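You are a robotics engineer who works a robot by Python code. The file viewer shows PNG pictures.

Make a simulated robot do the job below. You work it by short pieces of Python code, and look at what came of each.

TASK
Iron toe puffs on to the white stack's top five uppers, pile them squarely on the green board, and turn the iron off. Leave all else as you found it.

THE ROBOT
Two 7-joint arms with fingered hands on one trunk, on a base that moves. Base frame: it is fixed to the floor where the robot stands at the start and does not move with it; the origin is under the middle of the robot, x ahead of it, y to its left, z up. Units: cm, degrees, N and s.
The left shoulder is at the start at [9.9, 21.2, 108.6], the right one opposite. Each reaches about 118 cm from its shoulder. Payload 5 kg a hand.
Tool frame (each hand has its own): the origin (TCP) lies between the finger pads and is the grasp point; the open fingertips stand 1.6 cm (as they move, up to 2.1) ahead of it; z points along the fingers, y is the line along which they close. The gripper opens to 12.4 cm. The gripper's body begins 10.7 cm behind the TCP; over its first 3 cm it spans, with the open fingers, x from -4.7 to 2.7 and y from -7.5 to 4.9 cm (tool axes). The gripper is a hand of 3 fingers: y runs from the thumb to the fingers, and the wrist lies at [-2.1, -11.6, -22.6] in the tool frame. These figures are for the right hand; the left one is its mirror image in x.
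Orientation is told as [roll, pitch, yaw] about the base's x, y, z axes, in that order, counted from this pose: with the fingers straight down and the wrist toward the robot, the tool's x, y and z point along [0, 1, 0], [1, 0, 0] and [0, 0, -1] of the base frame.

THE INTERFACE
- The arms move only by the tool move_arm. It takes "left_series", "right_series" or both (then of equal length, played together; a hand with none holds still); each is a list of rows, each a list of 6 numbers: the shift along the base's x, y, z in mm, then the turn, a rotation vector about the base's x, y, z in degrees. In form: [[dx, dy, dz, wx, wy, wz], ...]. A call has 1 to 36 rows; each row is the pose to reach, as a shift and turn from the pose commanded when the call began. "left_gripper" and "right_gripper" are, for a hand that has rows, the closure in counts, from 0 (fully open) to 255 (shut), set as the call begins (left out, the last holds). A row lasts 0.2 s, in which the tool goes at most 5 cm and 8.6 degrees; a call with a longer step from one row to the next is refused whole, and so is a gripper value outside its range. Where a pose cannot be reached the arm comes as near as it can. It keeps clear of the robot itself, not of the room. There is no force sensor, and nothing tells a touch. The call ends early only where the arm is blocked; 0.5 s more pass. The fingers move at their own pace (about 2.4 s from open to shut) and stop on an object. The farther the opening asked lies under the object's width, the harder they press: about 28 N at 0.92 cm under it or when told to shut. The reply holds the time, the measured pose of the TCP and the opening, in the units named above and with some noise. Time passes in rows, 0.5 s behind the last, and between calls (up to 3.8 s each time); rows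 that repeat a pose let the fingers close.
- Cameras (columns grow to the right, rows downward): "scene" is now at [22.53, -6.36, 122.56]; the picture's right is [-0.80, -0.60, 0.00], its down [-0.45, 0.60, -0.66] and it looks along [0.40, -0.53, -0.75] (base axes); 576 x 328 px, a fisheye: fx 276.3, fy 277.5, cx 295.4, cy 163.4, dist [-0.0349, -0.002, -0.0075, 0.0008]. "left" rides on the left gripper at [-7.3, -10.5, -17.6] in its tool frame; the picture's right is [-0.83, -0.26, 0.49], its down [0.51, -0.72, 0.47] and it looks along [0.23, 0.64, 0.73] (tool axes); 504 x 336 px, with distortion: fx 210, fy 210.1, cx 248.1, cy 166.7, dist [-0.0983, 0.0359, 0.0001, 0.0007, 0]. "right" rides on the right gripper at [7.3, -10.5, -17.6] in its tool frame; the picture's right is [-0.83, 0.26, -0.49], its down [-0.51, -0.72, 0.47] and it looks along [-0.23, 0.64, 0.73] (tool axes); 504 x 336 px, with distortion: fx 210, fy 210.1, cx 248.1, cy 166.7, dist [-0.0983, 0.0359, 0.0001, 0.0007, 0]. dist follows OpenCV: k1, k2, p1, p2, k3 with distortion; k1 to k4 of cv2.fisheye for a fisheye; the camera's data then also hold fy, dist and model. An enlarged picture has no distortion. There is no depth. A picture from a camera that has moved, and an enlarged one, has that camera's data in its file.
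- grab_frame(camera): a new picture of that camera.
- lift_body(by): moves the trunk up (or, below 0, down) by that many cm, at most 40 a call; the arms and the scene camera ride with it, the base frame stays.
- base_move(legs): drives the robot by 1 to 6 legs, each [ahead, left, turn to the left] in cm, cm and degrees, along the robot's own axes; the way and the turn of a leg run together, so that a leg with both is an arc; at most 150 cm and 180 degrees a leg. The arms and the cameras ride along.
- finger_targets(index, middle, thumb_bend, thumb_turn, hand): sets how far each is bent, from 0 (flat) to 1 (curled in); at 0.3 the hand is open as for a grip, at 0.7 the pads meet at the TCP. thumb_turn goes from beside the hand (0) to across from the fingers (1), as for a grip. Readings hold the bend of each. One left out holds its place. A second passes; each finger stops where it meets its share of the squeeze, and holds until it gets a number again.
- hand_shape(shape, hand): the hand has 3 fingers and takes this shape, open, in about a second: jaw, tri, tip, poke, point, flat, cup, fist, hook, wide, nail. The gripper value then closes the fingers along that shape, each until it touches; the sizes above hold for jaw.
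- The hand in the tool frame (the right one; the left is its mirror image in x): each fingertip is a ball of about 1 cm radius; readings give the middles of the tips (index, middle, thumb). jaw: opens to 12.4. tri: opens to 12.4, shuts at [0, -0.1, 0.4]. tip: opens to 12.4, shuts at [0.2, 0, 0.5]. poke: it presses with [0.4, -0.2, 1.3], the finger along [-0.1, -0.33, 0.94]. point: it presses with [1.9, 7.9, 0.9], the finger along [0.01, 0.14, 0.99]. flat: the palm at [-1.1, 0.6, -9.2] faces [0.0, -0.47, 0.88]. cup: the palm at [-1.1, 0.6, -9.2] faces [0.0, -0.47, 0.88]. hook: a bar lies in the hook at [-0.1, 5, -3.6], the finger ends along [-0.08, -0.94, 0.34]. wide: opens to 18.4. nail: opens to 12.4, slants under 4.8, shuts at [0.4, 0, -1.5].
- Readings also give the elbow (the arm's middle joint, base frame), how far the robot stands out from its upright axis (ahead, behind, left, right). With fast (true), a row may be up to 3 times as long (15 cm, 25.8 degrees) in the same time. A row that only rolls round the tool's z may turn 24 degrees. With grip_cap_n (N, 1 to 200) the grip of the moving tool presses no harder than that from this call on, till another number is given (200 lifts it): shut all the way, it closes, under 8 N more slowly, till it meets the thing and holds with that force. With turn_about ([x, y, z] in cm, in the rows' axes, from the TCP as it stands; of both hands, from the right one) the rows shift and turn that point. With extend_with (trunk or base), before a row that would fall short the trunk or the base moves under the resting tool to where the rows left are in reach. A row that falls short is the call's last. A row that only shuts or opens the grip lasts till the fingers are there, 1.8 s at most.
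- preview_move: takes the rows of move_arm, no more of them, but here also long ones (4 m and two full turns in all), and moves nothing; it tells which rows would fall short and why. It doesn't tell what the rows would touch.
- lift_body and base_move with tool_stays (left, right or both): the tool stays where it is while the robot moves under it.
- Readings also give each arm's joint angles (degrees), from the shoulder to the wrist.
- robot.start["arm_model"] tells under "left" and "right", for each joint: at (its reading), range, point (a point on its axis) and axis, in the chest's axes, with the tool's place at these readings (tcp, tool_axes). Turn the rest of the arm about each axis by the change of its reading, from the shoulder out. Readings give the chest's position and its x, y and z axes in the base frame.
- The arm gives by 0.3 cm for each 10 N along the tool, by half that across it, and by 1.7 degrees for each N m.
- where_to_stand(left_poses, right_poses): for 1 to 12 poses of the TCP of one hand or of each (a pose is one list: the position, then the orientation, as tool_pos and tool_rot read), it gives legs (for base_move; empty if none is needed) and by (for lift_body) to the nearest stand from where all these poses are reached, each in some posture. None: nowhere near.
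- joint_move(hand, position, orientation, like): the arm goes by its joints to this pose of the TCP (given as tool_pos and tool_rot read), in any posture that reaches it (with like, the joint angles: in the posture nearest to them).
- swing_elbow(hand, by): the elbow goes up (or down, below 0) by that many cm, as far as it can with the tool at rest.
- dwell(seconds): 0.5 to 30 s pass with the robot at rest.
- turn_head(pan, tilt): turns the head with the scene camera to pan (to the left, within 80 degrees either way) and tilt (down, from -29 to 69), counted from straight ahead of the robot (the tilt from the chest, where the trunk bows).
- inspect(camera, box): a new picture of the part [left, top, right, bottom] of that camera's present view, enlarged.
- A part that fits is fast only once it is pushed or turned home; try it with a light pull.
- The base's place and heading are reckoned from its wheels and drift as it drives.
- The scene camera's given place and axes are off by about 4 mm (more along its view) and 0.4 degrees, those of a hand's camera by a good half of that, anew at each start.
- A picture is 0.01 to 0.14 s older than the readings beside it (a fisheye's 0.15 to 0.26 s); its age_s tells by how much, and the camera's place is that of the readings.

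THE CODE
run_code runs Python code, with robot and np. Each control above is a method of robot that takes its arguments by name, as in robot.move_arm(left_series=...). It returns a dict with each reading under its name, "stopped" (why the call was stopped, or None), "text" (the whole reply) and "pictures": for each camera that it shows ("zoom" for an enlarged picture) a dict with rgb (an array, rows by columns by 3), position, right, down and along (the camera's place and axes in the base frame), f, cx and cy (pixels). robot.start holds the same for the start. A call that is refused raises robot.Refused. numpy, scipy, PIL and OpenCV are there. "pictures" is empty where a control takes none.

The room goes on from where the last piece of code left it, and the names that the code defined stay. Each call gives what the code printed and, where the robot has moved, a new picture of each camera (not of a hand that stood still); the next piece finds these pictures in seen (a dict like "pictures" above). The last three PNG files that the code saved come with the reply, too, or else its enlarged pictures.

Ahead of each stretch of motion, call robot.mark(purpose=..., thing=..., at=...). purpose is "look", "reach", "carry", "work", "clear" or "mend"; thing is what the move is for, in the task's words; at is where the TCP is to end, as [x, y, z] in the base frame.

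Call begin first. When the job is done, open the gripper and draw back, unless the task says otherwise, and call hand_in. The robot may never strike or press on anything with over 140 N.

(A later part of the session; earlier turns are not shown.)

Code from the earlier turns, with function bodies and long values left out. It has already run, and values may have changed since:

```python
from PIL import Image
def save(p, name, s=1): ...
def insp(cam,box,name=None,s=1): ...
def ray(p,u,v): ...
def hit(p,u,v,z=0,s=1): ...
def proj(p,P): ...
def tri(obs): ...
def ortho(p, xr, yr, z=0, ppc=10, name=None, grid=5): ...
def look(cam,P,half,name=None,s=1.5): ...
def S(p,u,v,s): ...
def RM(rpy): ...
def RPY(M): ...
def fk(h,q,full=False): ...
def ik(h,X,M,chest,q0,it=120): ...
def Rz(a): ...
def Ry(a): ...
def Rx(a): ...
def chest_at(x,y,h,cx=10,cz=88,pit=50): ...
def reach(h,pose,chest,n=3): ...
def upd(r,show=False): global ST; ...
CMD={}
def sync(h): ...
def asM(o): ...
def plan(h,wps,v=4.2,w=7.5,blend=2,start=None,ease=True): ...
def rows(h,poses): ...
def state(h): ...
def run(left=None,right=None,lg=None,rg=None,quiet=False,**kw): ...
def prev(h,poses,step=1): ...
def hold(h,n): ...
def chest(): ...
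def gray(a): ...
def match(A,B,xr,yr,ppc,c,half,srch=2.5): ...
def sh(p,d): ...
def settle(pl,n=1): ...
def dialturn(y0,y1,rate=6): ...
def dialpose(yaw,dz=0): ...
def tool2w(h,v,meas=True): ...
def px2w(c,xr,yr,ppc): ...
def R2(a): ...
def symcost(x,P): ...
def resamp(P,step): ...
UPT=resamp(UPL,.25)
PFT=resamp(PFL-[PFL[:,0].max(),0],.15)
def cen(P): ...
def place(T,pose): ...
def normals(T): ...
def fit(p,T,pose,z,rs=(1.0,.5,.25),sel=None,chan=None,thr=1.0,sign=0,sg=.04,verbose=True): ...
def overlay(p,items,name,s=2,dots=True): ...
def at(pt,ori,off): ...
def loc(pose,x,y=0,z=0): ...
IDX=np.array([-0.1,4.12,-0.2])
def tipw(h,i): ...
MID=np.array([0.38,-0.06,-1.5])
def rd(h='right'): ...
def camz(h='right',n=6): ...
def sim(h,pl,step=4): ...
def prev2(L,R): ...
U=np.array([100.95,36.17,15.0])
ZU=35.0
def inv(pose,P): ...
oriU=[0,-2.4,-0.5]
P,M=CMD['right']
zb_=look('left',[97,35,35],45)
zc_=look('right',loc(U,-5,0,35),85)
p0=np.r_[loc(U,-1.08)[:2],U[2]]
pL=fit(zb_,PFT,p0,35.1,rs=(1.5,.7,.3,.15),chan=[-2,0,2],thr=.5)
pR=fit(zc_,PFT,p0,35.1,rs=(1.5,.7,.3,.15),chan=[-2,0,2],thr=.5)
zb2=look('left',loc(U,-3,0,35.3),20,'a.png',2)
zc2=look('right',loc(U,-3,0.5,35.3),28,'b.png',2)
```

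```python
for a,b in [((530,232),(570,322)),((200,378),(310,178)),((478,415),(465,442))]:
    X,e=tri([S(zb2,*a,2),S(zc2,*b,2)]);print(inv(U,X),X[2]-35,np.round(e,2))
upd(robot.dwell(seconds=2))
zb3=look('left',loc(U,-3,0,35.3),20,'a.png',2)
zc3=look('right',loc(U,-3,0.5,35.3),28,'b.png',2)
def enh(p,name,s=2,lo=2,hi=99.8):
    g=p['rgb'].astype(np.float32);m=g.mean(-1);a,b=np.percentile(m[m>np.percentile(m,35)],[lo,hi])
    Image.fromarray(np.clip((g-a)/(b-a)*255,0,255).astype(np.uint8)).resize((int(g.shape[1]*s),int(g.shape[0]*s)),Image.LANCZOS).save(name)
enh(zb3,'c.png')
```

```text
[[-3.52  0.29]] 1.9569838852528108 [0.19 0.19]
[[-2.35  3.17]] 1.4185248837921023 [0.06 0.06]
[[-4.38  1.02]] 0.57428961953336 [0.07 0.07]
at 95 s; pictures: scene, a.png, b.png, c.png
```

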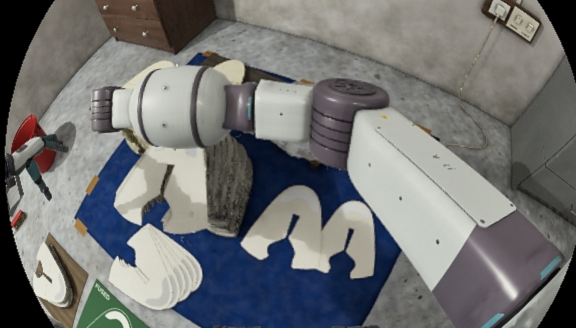

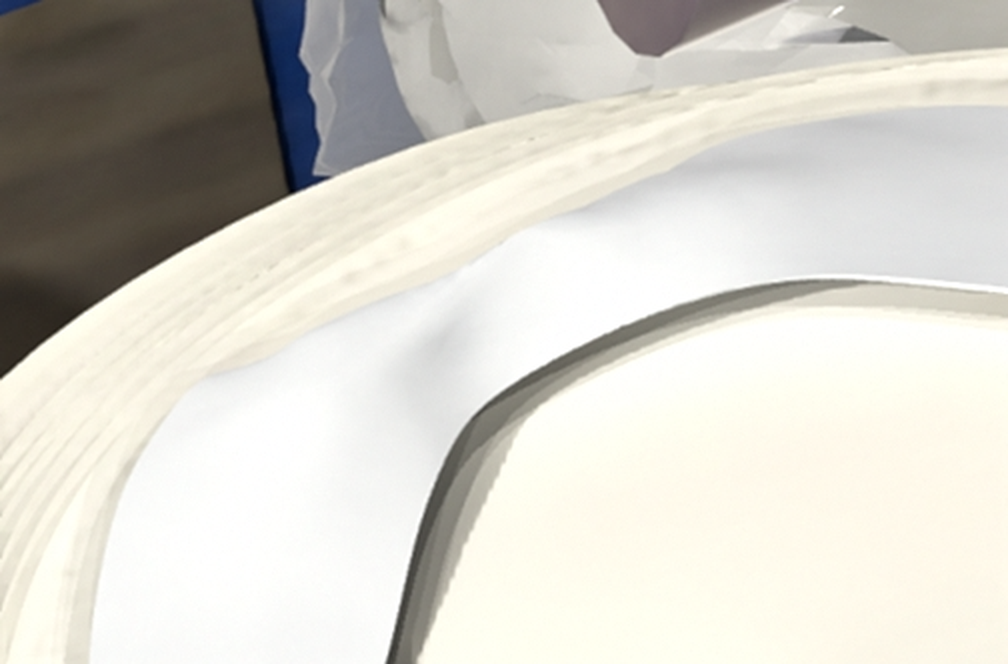

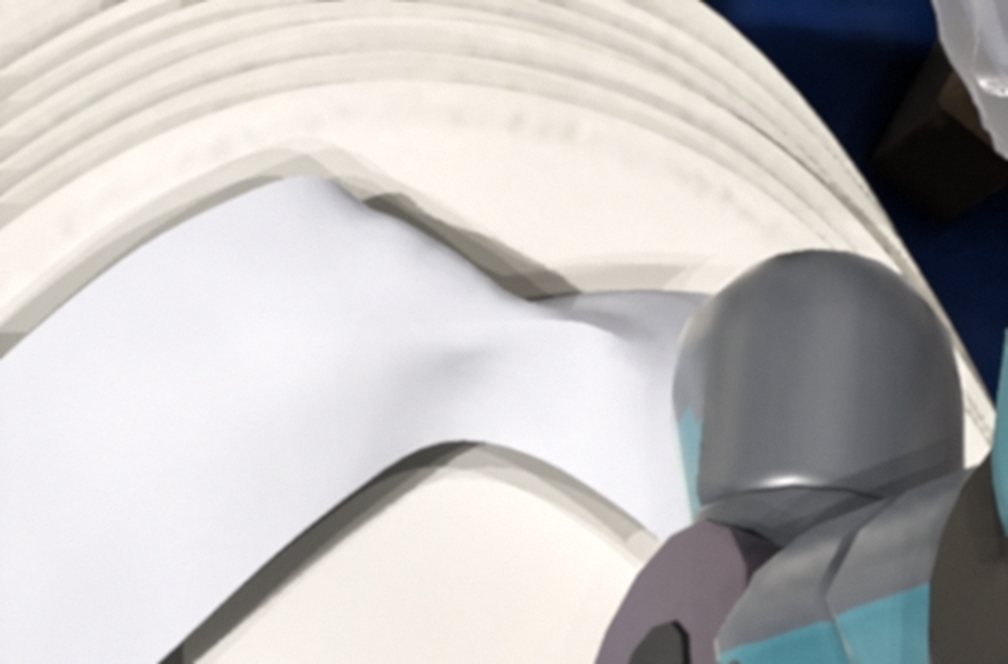

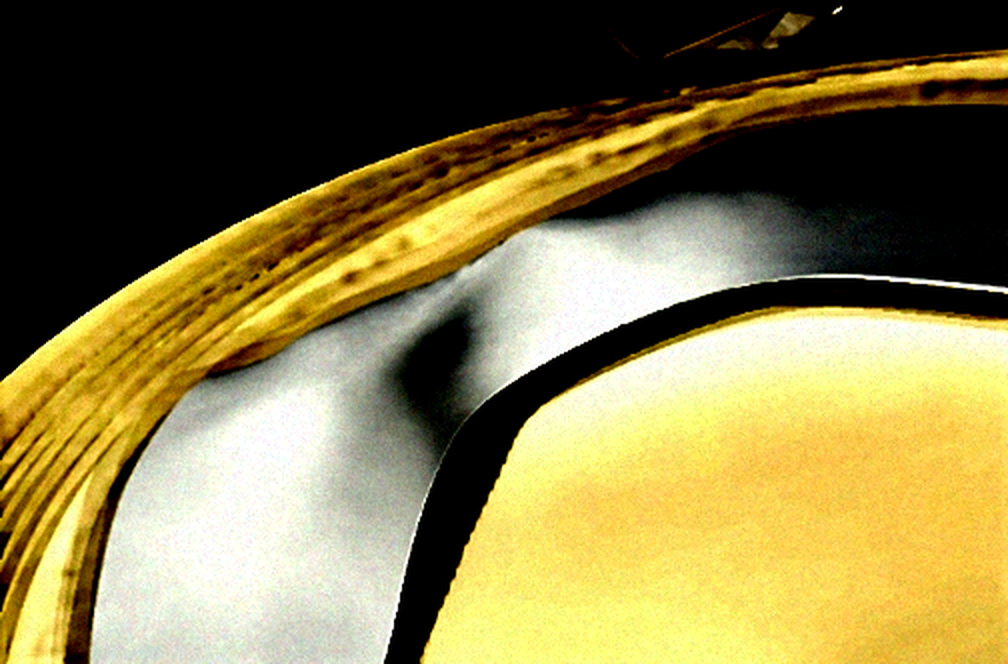

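```python
robot.mark(purpose='mend',thing='toe puff',at=[93,34,36.5])
oriD=[0,8,15]
pl=plan('right',[at(loc(U,-3.2,0.25,39.6),oriD,IDX)],v=1.6,w=5)
prev('right',pl)
run(right=pl,rg=125)
print(inv(U,tipw('right',0)),tipw('right',0))
zb3=look('left',loc(U,-3,0,36.3),24,'a.png',2)
```

```text
every row is in reach
right fingertips at the last pose, as now bent (base frame): [[96.7, 35.8, 41.0], [94.5, 33.5, 45.7], [90.9, 34.2, 42.1]]
right t 96.7 pos [93.81, 34.61, 39.81] rot [-0.3, 7.7, 14.9] | cmd [93.8  34.62 39.98] [ 0.  8. 15.] | w 6.32 tips [[-0.03, 4.23, -0.24], [-1.35, -0.37, -5.71], [-0.01, -4.19, -0.42]] q [108.9, -8.2, -88.7, 82.4, 32.8, -95.2, 95.9] elb [100.16, -11.64, 64.4]
[[-3.08  0.31]] [97.9  35.67 39.48]
at 97 s; pictures: scene, right, a.png
```

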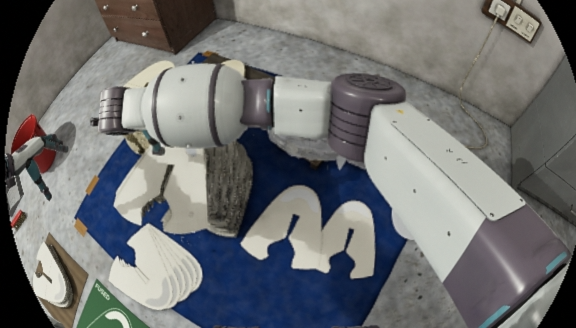

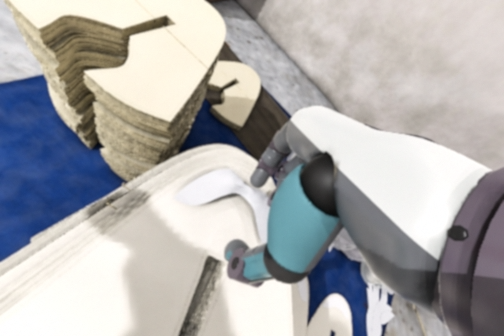

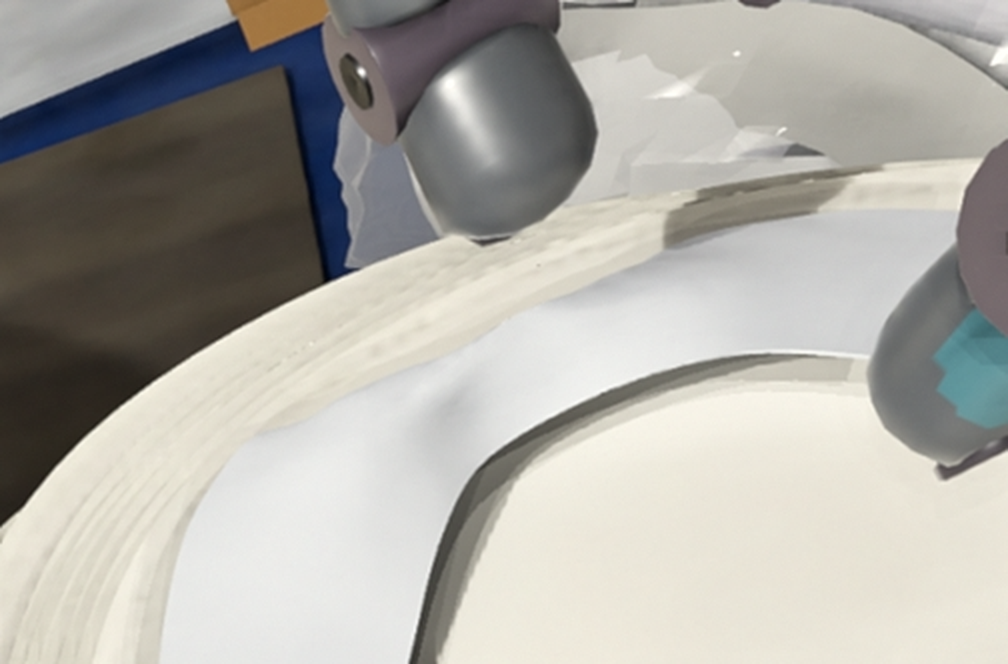

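```python
zc3=look('right',loc(U,-3,0.5,35.5),36,'c.png',2)
run(right=settle(plan('right',[at(loc(U,-3.4,0.2,38.0),oriD,IDX),at(loc(U,-4.3,0.15,37.2),oriD,IDX),at(loc(U,-4.5,0.15,36.6),oriD,IDX)],v=.5,blend=1)),quiet=True)
print(inv(U,tipw('right',0)),tipw('right',0))
zb3=look('left',loc(U,-3,0,36.3),24,'a.png',2)
zc3=look('right',loc(U,-3,0.5,35.5),36,'b.png',2)
```

```text
[[-4.33  0.32]] [96.68 35.36 36.69]
at 99 s; pictures: scene, right, c.png, a.png, b.png
```

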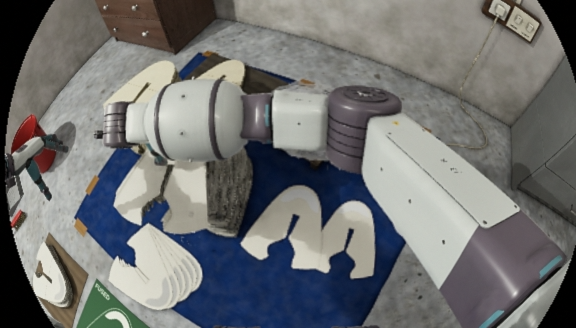

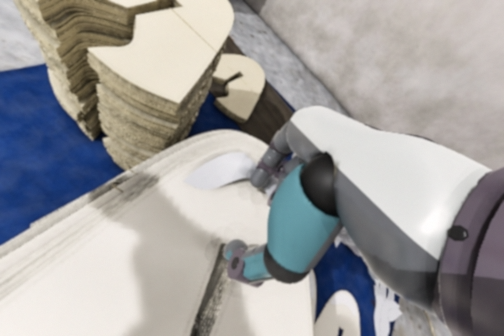

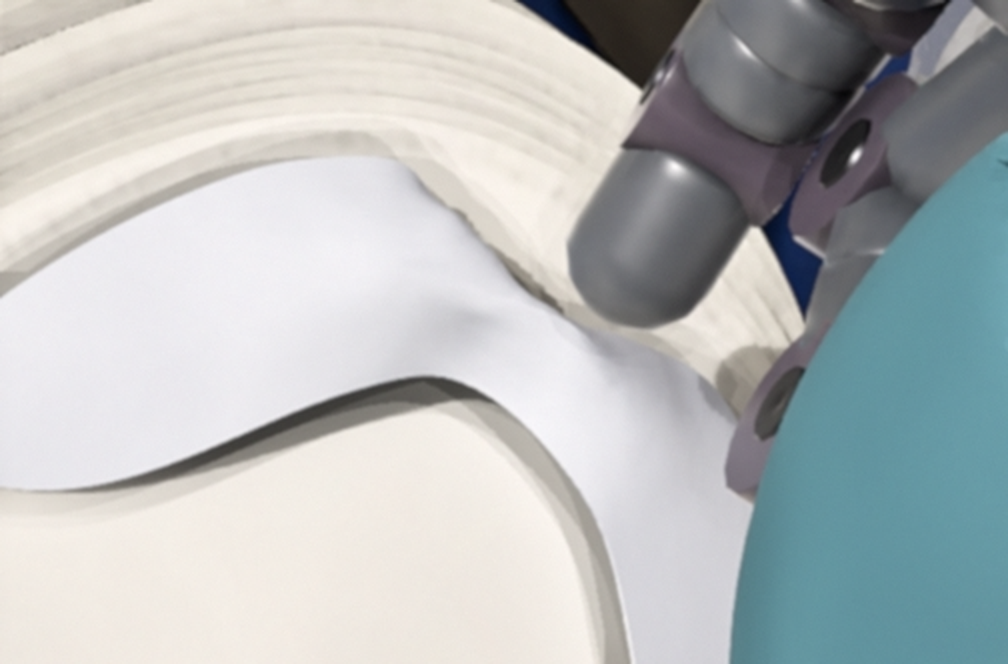

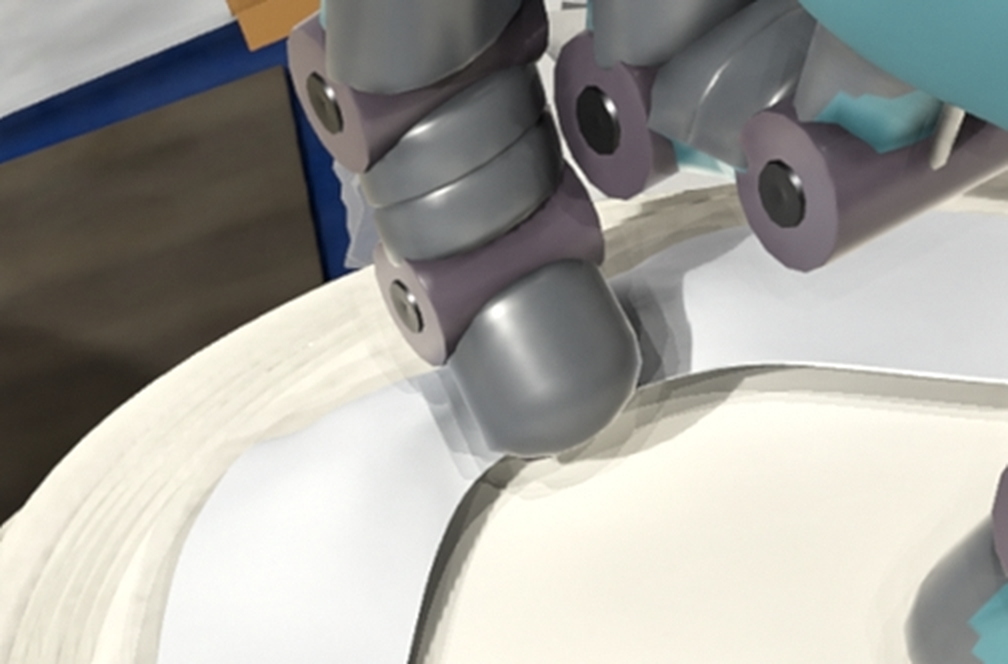

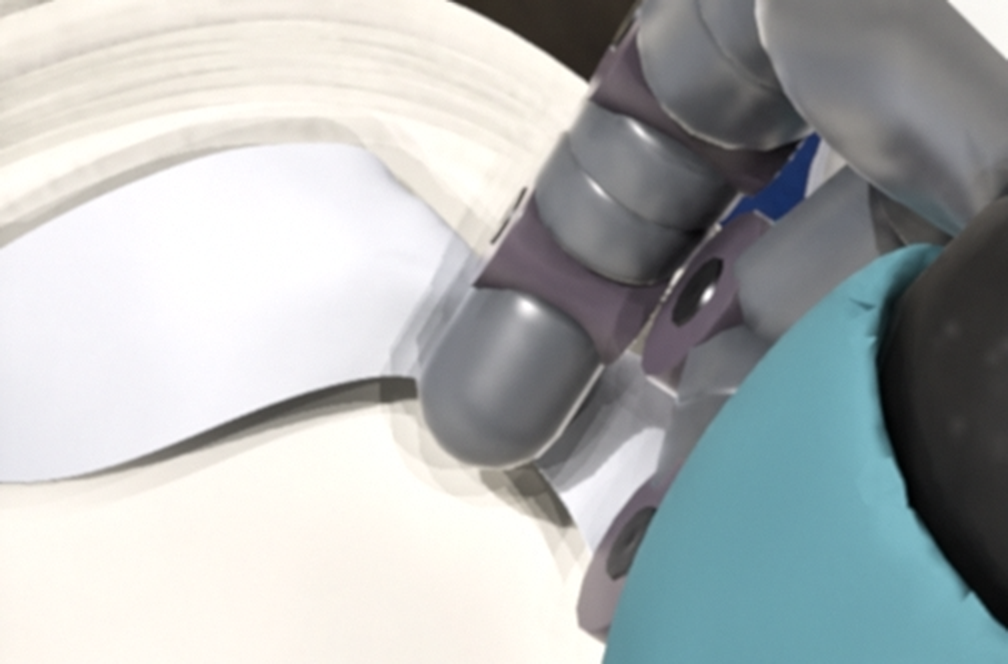

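```python
run(right=settle(plan('right',[at(loc(U,-4.4,0.15,38.2),oriD,IDX),at(loc(U,-2.9,0.05,38.2),oriD,IDX),at(loc(U,-2.9,0.05,37.0),oriD,IDX)+(.5,)],v=.9,blend=1)),quiet=True)
print(inv(U,tipw('right',0)),tipw('right',0))
zb3=look('left',loc(U,-3,0,36.3),24,'a.png',2)
zc3=look('right',loc(U,-3,0.5,35.5),36,'b.png',2)
```

```text
[[-2.97 -0.01]] [98.08 35.39 37.11]
at 101 s; pictures: scene, right, a.png, b.png
```

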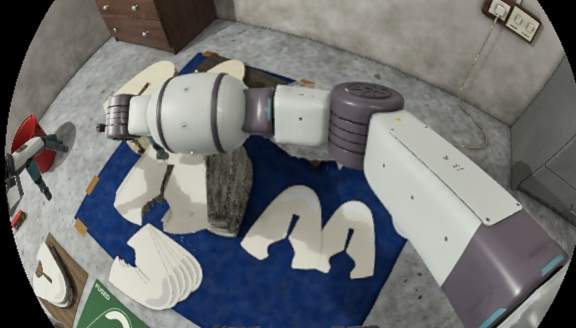

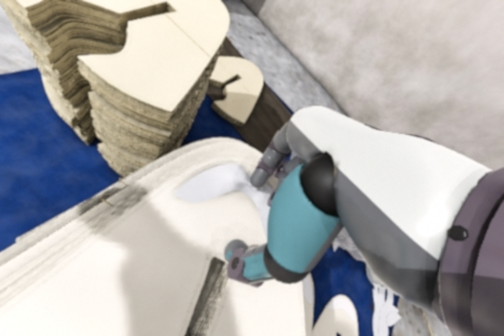

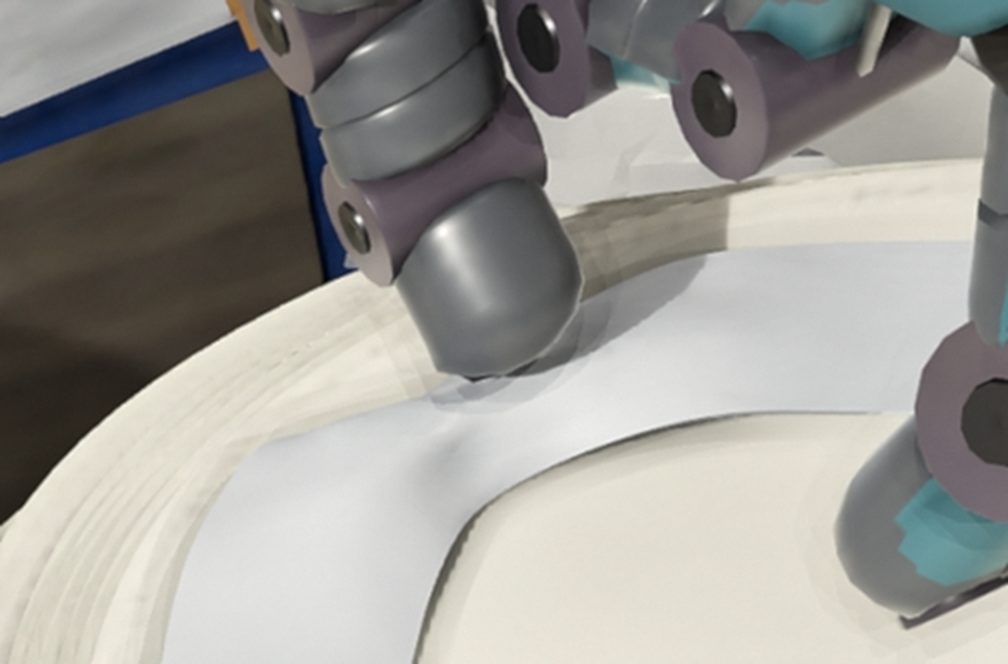

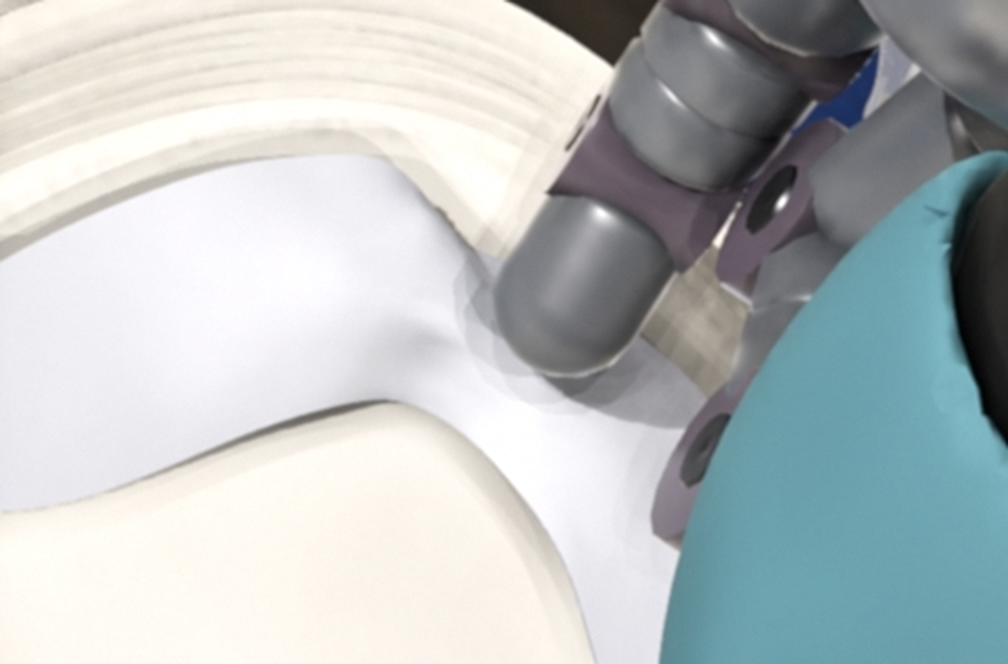

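```python
run(right=settle(plan('right',[at(loc(U,-3.8,0.05,36.7),oriD,IDX),at(loc(U,-4.5,0.05,36.3),oriD,IDX)],v=.4,blend=1)),quiet=True)
print(inv(U,tipw('right',0)),tipw('right',0))
zb3=look('left',loc(U,-3,0,36.3),24,'a.png',2)
zc3=look('right',loc(U,-3,0.5,35.5),36,'b.png',2)
```

```text
[[-4.38  0.22]] [96.66 35.25 36.4 ]
at 102 s; pictures: scene, right, a.png, b.png
```

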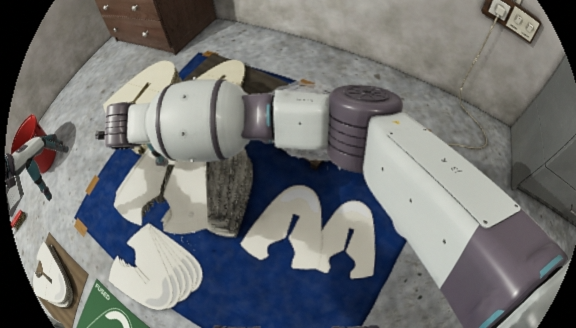

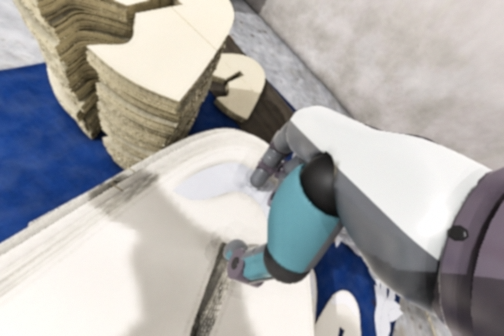

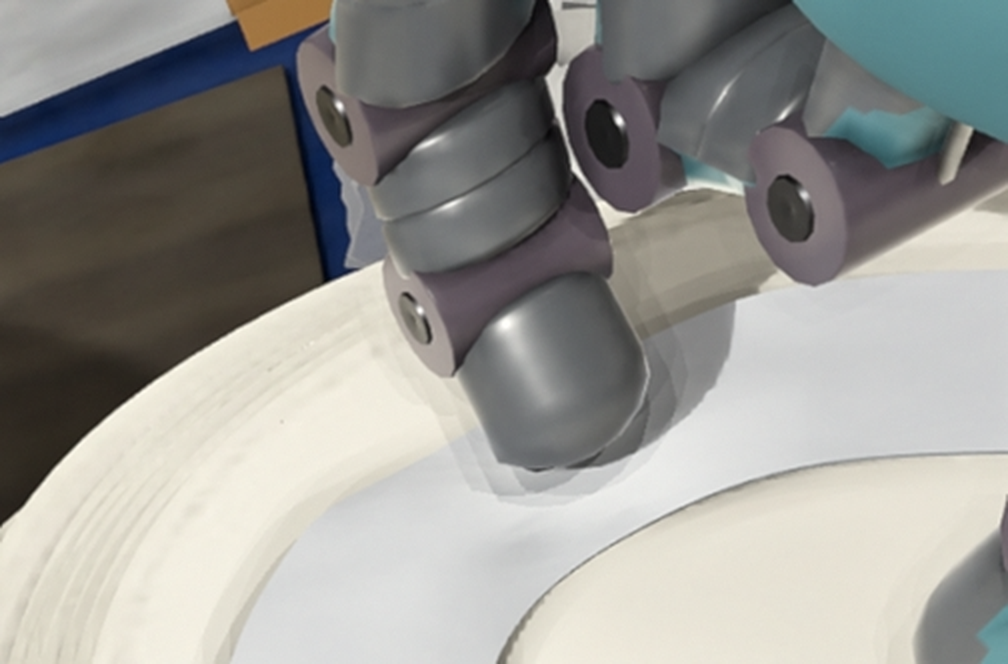

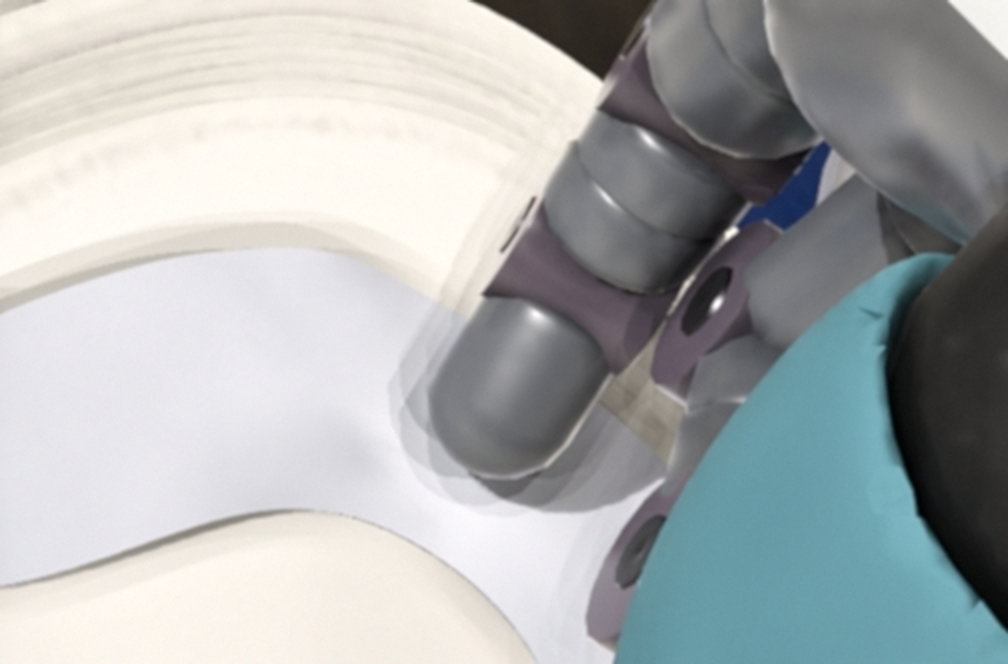

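```python
run(right=settle(plan('right',[at(loc(U,-4.9,0.05,36.05),oriD,IDX)],v=.4,blend=1)),quiet=True); print(rd())
zb4=look('left',loc(U,-3,0,36.3),24,'c.png',2)
run(right=settle(plan('right',[at(loc(U,-4.9,0.05,38.3),oriD,IDX)],v=.9,blend=1)),quiet=True)
zb3=look('left',loc(U,-4,0,35.3),40,'a.png',2)
zc3=look('right',loc(U,-4,0.5,35.5),55,'b.png',2)
```

```text
tcp [92.21, 33.95, 36.59] cmdz 36.43 rot [-0.2, 7.7, 14.8] | idx [96.3  35.   36.26] th [88.25 32.9  37.57] | tips [-0.03, 4.23, -0.24] [-0.01, -4.19, -0.42] w 6.32
at 104 s; pictures: scene, right, c.png, a.png, b.png
```

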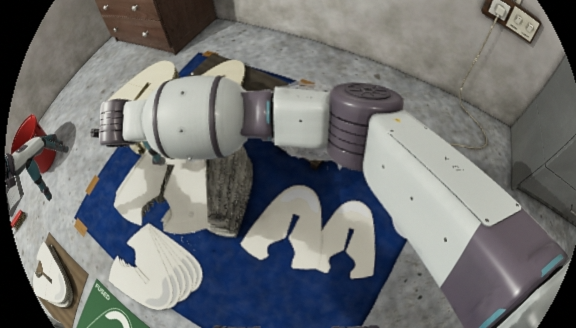

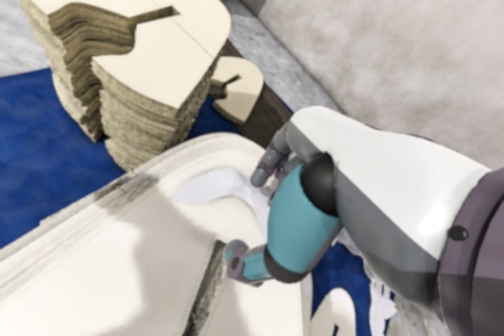

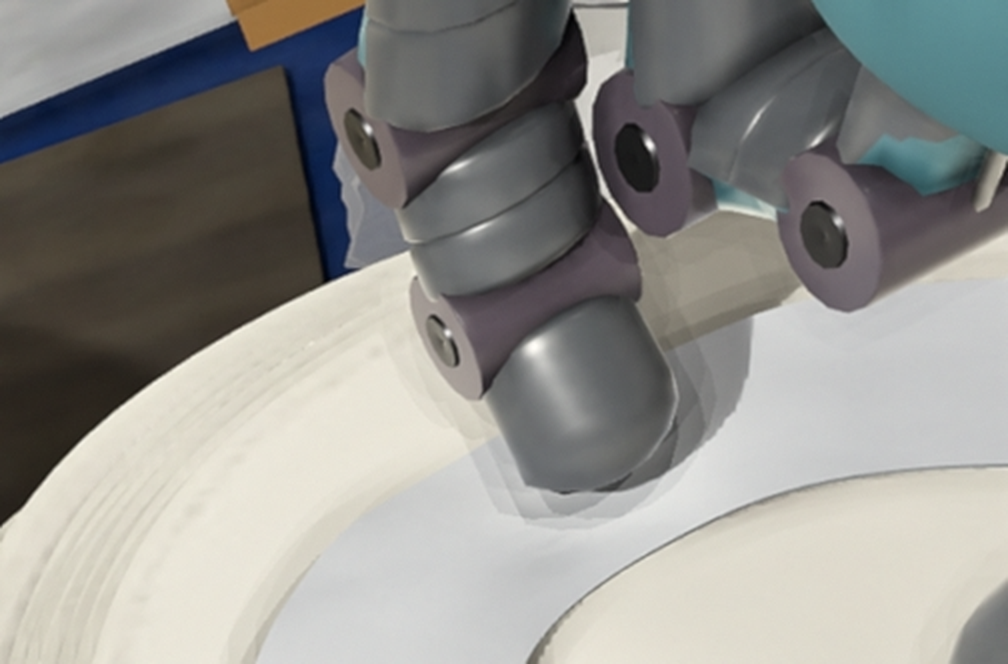

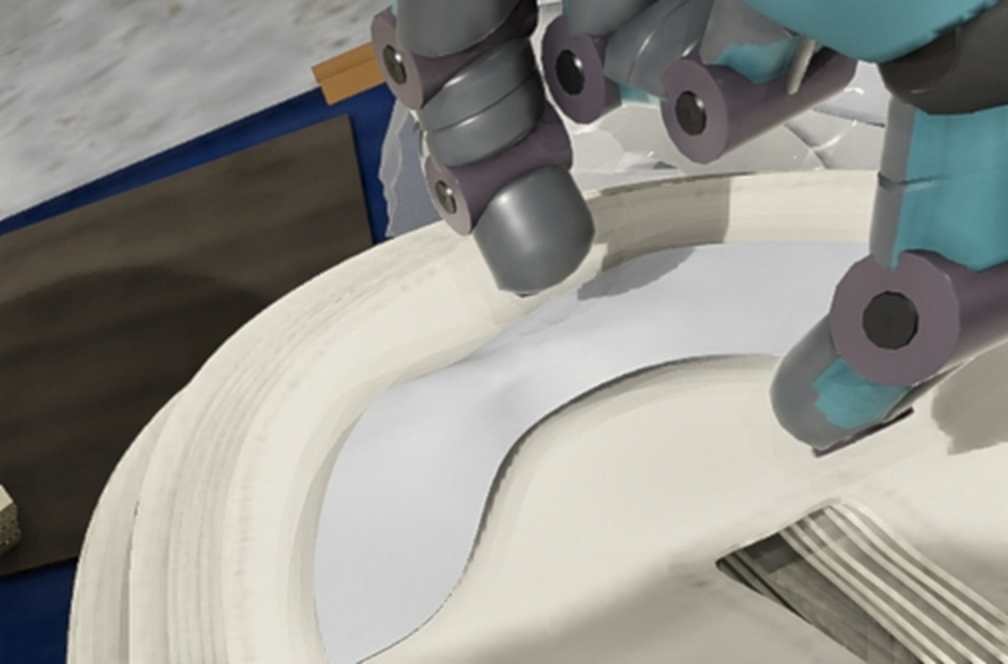

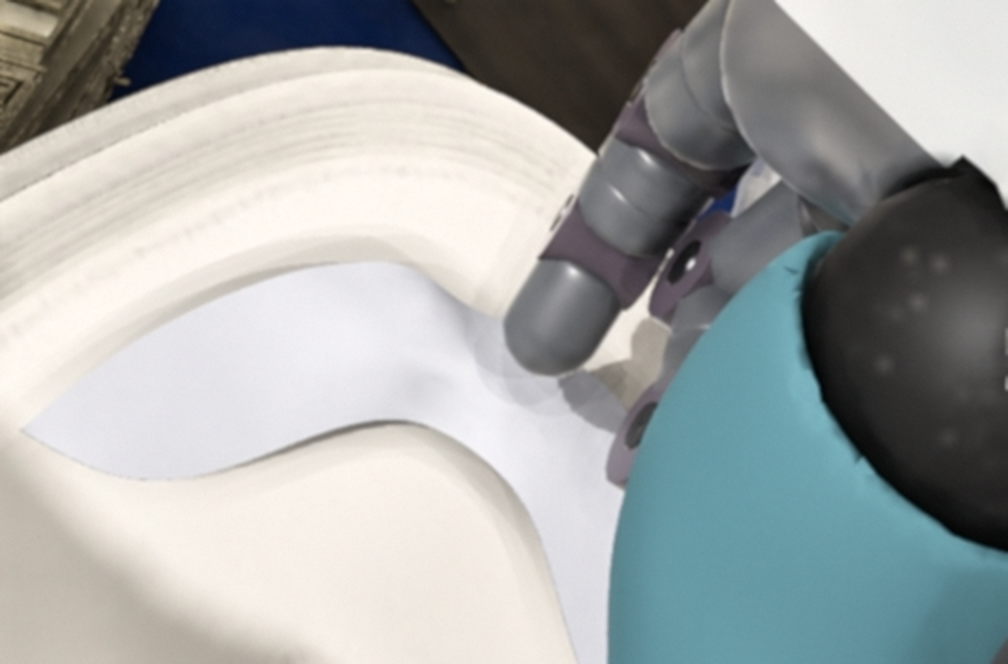

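```python
zb_=look('left',loc(U,-10,0,35),62)
zc_=look('right',loc(U,-7,1,35),90)
uL=fit(zb_,UPT,U,35,rs=(.6,.3,.15));uR=fit(zc_,UPT,U,35,rs=(.6,.3,.15))
p0=np.r_[loc(U,-2.6)[:2],U[2]]
selw=~((PFT[:,0]>-2.2)&(abs(PFT[:,1])<4))
BL=[-2,0,2]
pL=fit(zb_,PFT,p0,35.2,rs=(1.2,.7,.3,.15),chan=BL,thr=.5,sel=selw,sign=-1);pR=fit(zc_,PFT,p0,35.2,rs=(1.2,.7,.3,.15),chan=BL,thr=.5,sel=selw,sign=-1)
print(inv(uL,pL[None]),pL[2]-uL[2],inv(uR,pR[None]),pR[2]-uR[2])
overlay(zb_,[(PFT,pL,35.2),(UPT,uL,35)],'a.png');overlay(zc_,[(PFT,pR,35.2),(UPT,uR,35)],'b.png')
```

```text
fit [100.87  35.91  14.2 ] n 251 / 532 inl 162 med 0.058
fit [100.82  36.44  15.42] n 163 / 532 inl 102 med 0.041
fit [97.77 35.57 16.4 ] n 183 / 210 inl 124 med 0.032
fit [97.71 35.85 16.3 ] n 166 / 210 inl 123 med 0.038
[[-3.09  0.43]] 2.2001505498193197 [[-3.16  0.26]] 0.8764109313655464
at 104 s; pictures: a.png, b.png
```

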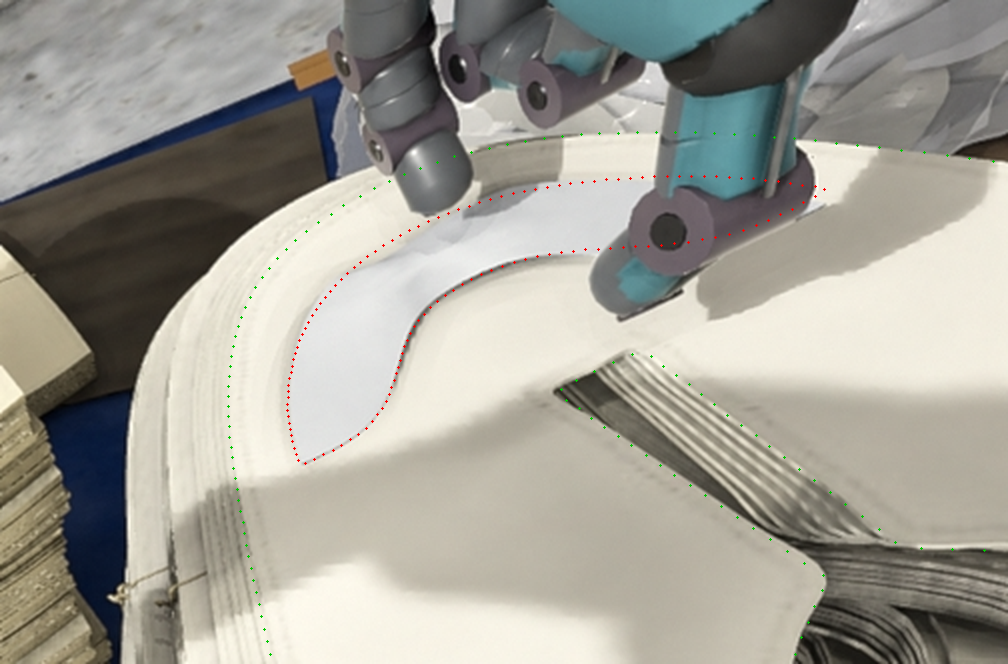

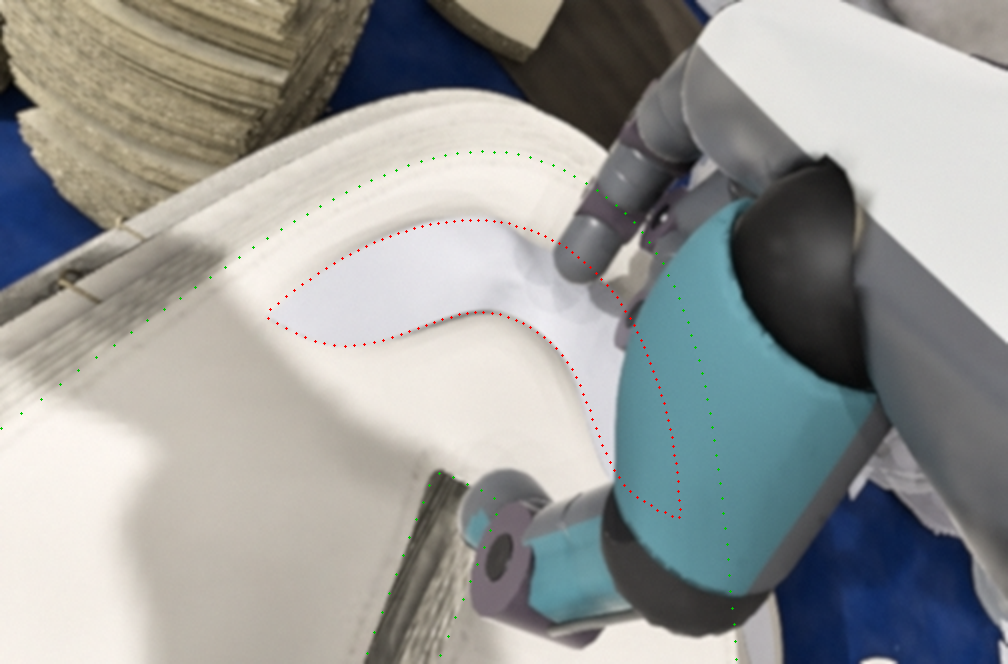

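```python
robot.mark(purpose='work',thing='toe puff',at=[94.6,34.3,36.5])
run(right=settle(plan('right',[at(loc(U,-4.6,0.3,37.0),oriD,IDX)+(.9,),at(loc(U,-4.6,0.3,36.1),oriD,IDX),at(loc(U,-2.5,0.0,36.1),oriD,IDX)],v=.45,blend=1)),quiet=True); print(rd())
def meas(p0x=-1.1,zU=None,names=('a.png','b.png'),cams=('left','right')):
    zU=ZU if zU is None else zU;out={}
    for cam,nm in zip(cams,names):
        p=look(cam,loc(U,-9 if cam=='left' else -7,0,zU),62 if cam=='left' else 90)
        u=fit(p,UPT,U,zU,rs=(.6,.3,.15));pp=fit(p,PFT,np.r_[loc(U,p0x)[:2],U[2]],zU+.15,rs=(1.2,.7,.3,.15),chan=BL,thr=.5,sel=selw,sign=-1)
        print(cam,'puff in fitted upper',inv(u,pp[None])[0],round(pp[2]-u[2],1),'| in U',inv(U,pp[None])[0],round(pp[2]-U[2],1));overlay(p,[(PFT,pp,zU+.15),(UPT,u,zU)],nm);out[cam]=(p,u,pp)
    return out
m=meas()
```

```text
tcp [94.52, 34.63, 36.56] cmdz 36.48 rot [-0.3, 7.8, 14.8] | idx [98.61 35.68 36.22] th [90.56 33.58 37.54] | tips [-0.03, 4.23, -0.24] [-0.01, -4.19, -0.42] w 6.32
fit [100.78  36.03  14.92] n 248 / 532 inl 182 med 0.024
fit [99.   35.41 19.1 ] n 147 / 210 inl 89 med 0.071
left puff in fitted upper [-1.88 -0.15] 4.2 | in U [-2.08 -0.23] 4.1
fit [100.79  36.7   16.58] n 145 / 532 inl 104 med 0.036
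fit [98.97 34.68 10.69] n 172 / 210 inl 91 med 0.058
right puff in fitted upper [-2.32 -1.42] -5.9 | in U [-2.29 -0.93] -4.3
at 107 s; pictures: scene, right, a.png, b.png
```

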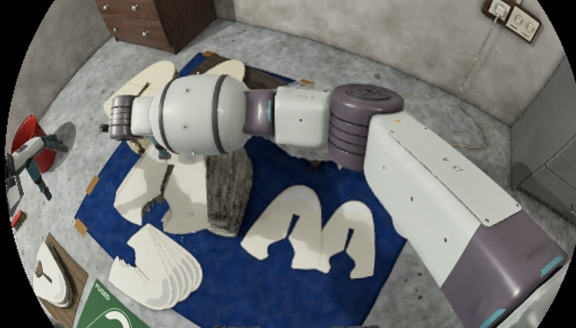

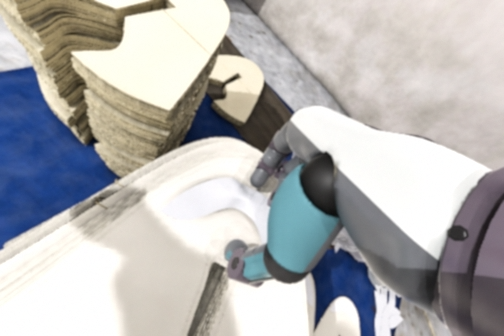

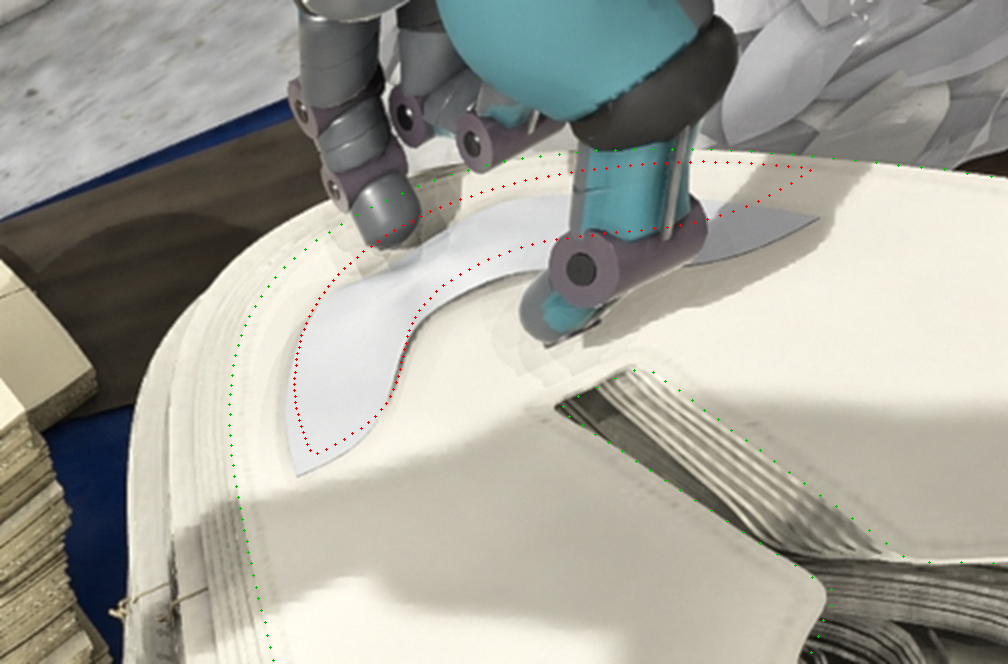

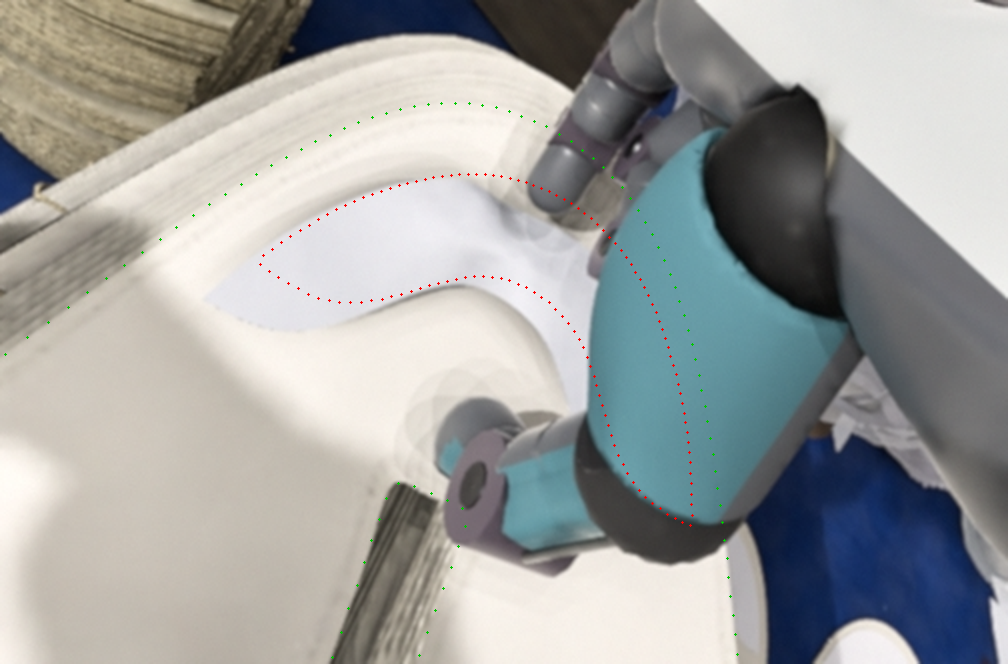

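```python
robot.mark(purpose='mend',thing='toe puff',at=[99.5,35.8,36])
oriT=[0,-6,15];TH=np.array([0.0,-4.2,-0.42])
P,M=CMD['right']
pl=plan('right',[(P+[0,0,2.2],M),at(loc(U,-7.9,0.3,38.0),oriT,TH),at(loc(U,-7.9,0.3,36.05),oriT,TH)+(.6,)],v=1.3,w=5,blend=1)
run(right=settle(pl),quiet=True); print(rd()); print(inv(U,tipw('right',2)))
zb3=look('left',loc(U,-5,0,35.8),28,'a.png',2)
```

```text
tcp [97.24, 35.48, 36.02] cmdz 36.07 rot [0.1, -6.0, 14.8] | idx [101.29  36.52  36.7 ] th [93.17 34.39 36.  ] | tips [-0.03, 4.23, -0.24] [-0.01, -4.19, -0.42] w 6.32
[[-7.97  0.3 ]]
at 109 s; pictures: scene, right, a.png
```

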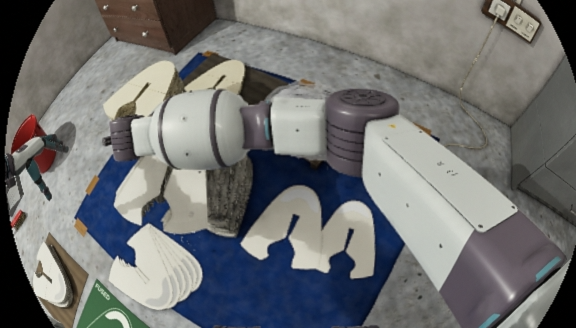

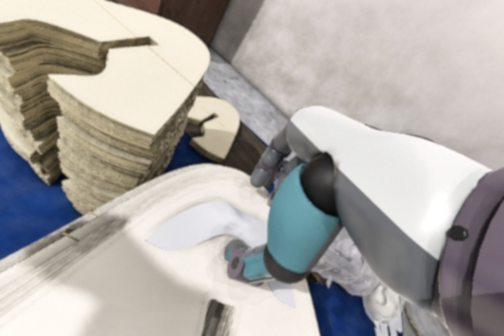

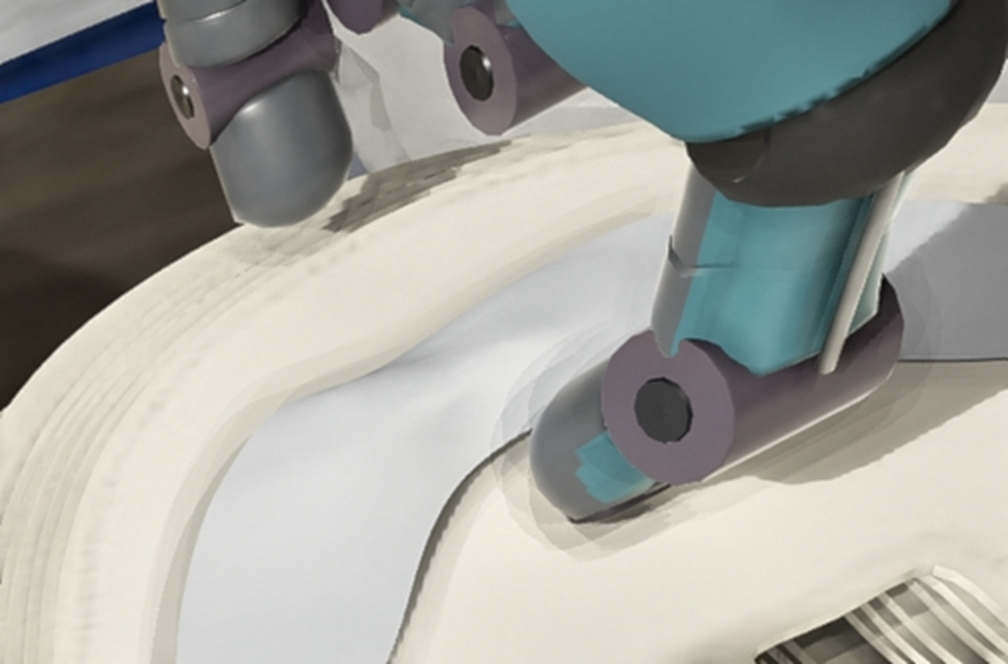

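```python
for zc in (35.85,35.7):
    run(right=plan('right',[at(loc(U,-7.8,0.3,zc),oriT,TH)],v=.6,blend=1),quiet=True); print(zc,rd())
    if tipw('right',2)[2]-zc>.13: break
zb4=look('left',loc(U,-5,0,35.8),28,'b.png',2)
run(right=settle(plan('right',[at(loc(U,-6.0,0.15,zc),oriT,TH)],v=.45,blend=1)),quiet=True); print(rd())
zb3=look('left',loc(U,-5,0,35.8),28,'a.png',2)
```

```text
35.85 tcp [97.31, 35.65, 36.04] cmdz 35.87 rot [0.1, -6.0, 14.8] | idx [101.36  36.69  36.72] th [93.24 34.56 36.02] | tips [-0.03, 4.23, -0.24] [-0.01, -4.19, -0.42] w 6.32
tcp [99.21, 35.79, 36.14] cmdz 35.87 rot [0.1, -6.0, 14.8] | idx [103.26  36.83  36.82] th [95.02 34.71 36.07] | tips [-0.03, 4.23, -0.24] [0.03, -4.31, -0.38] w 6.32
at 111 s; pictures: scene, right, b.png, a.png
```

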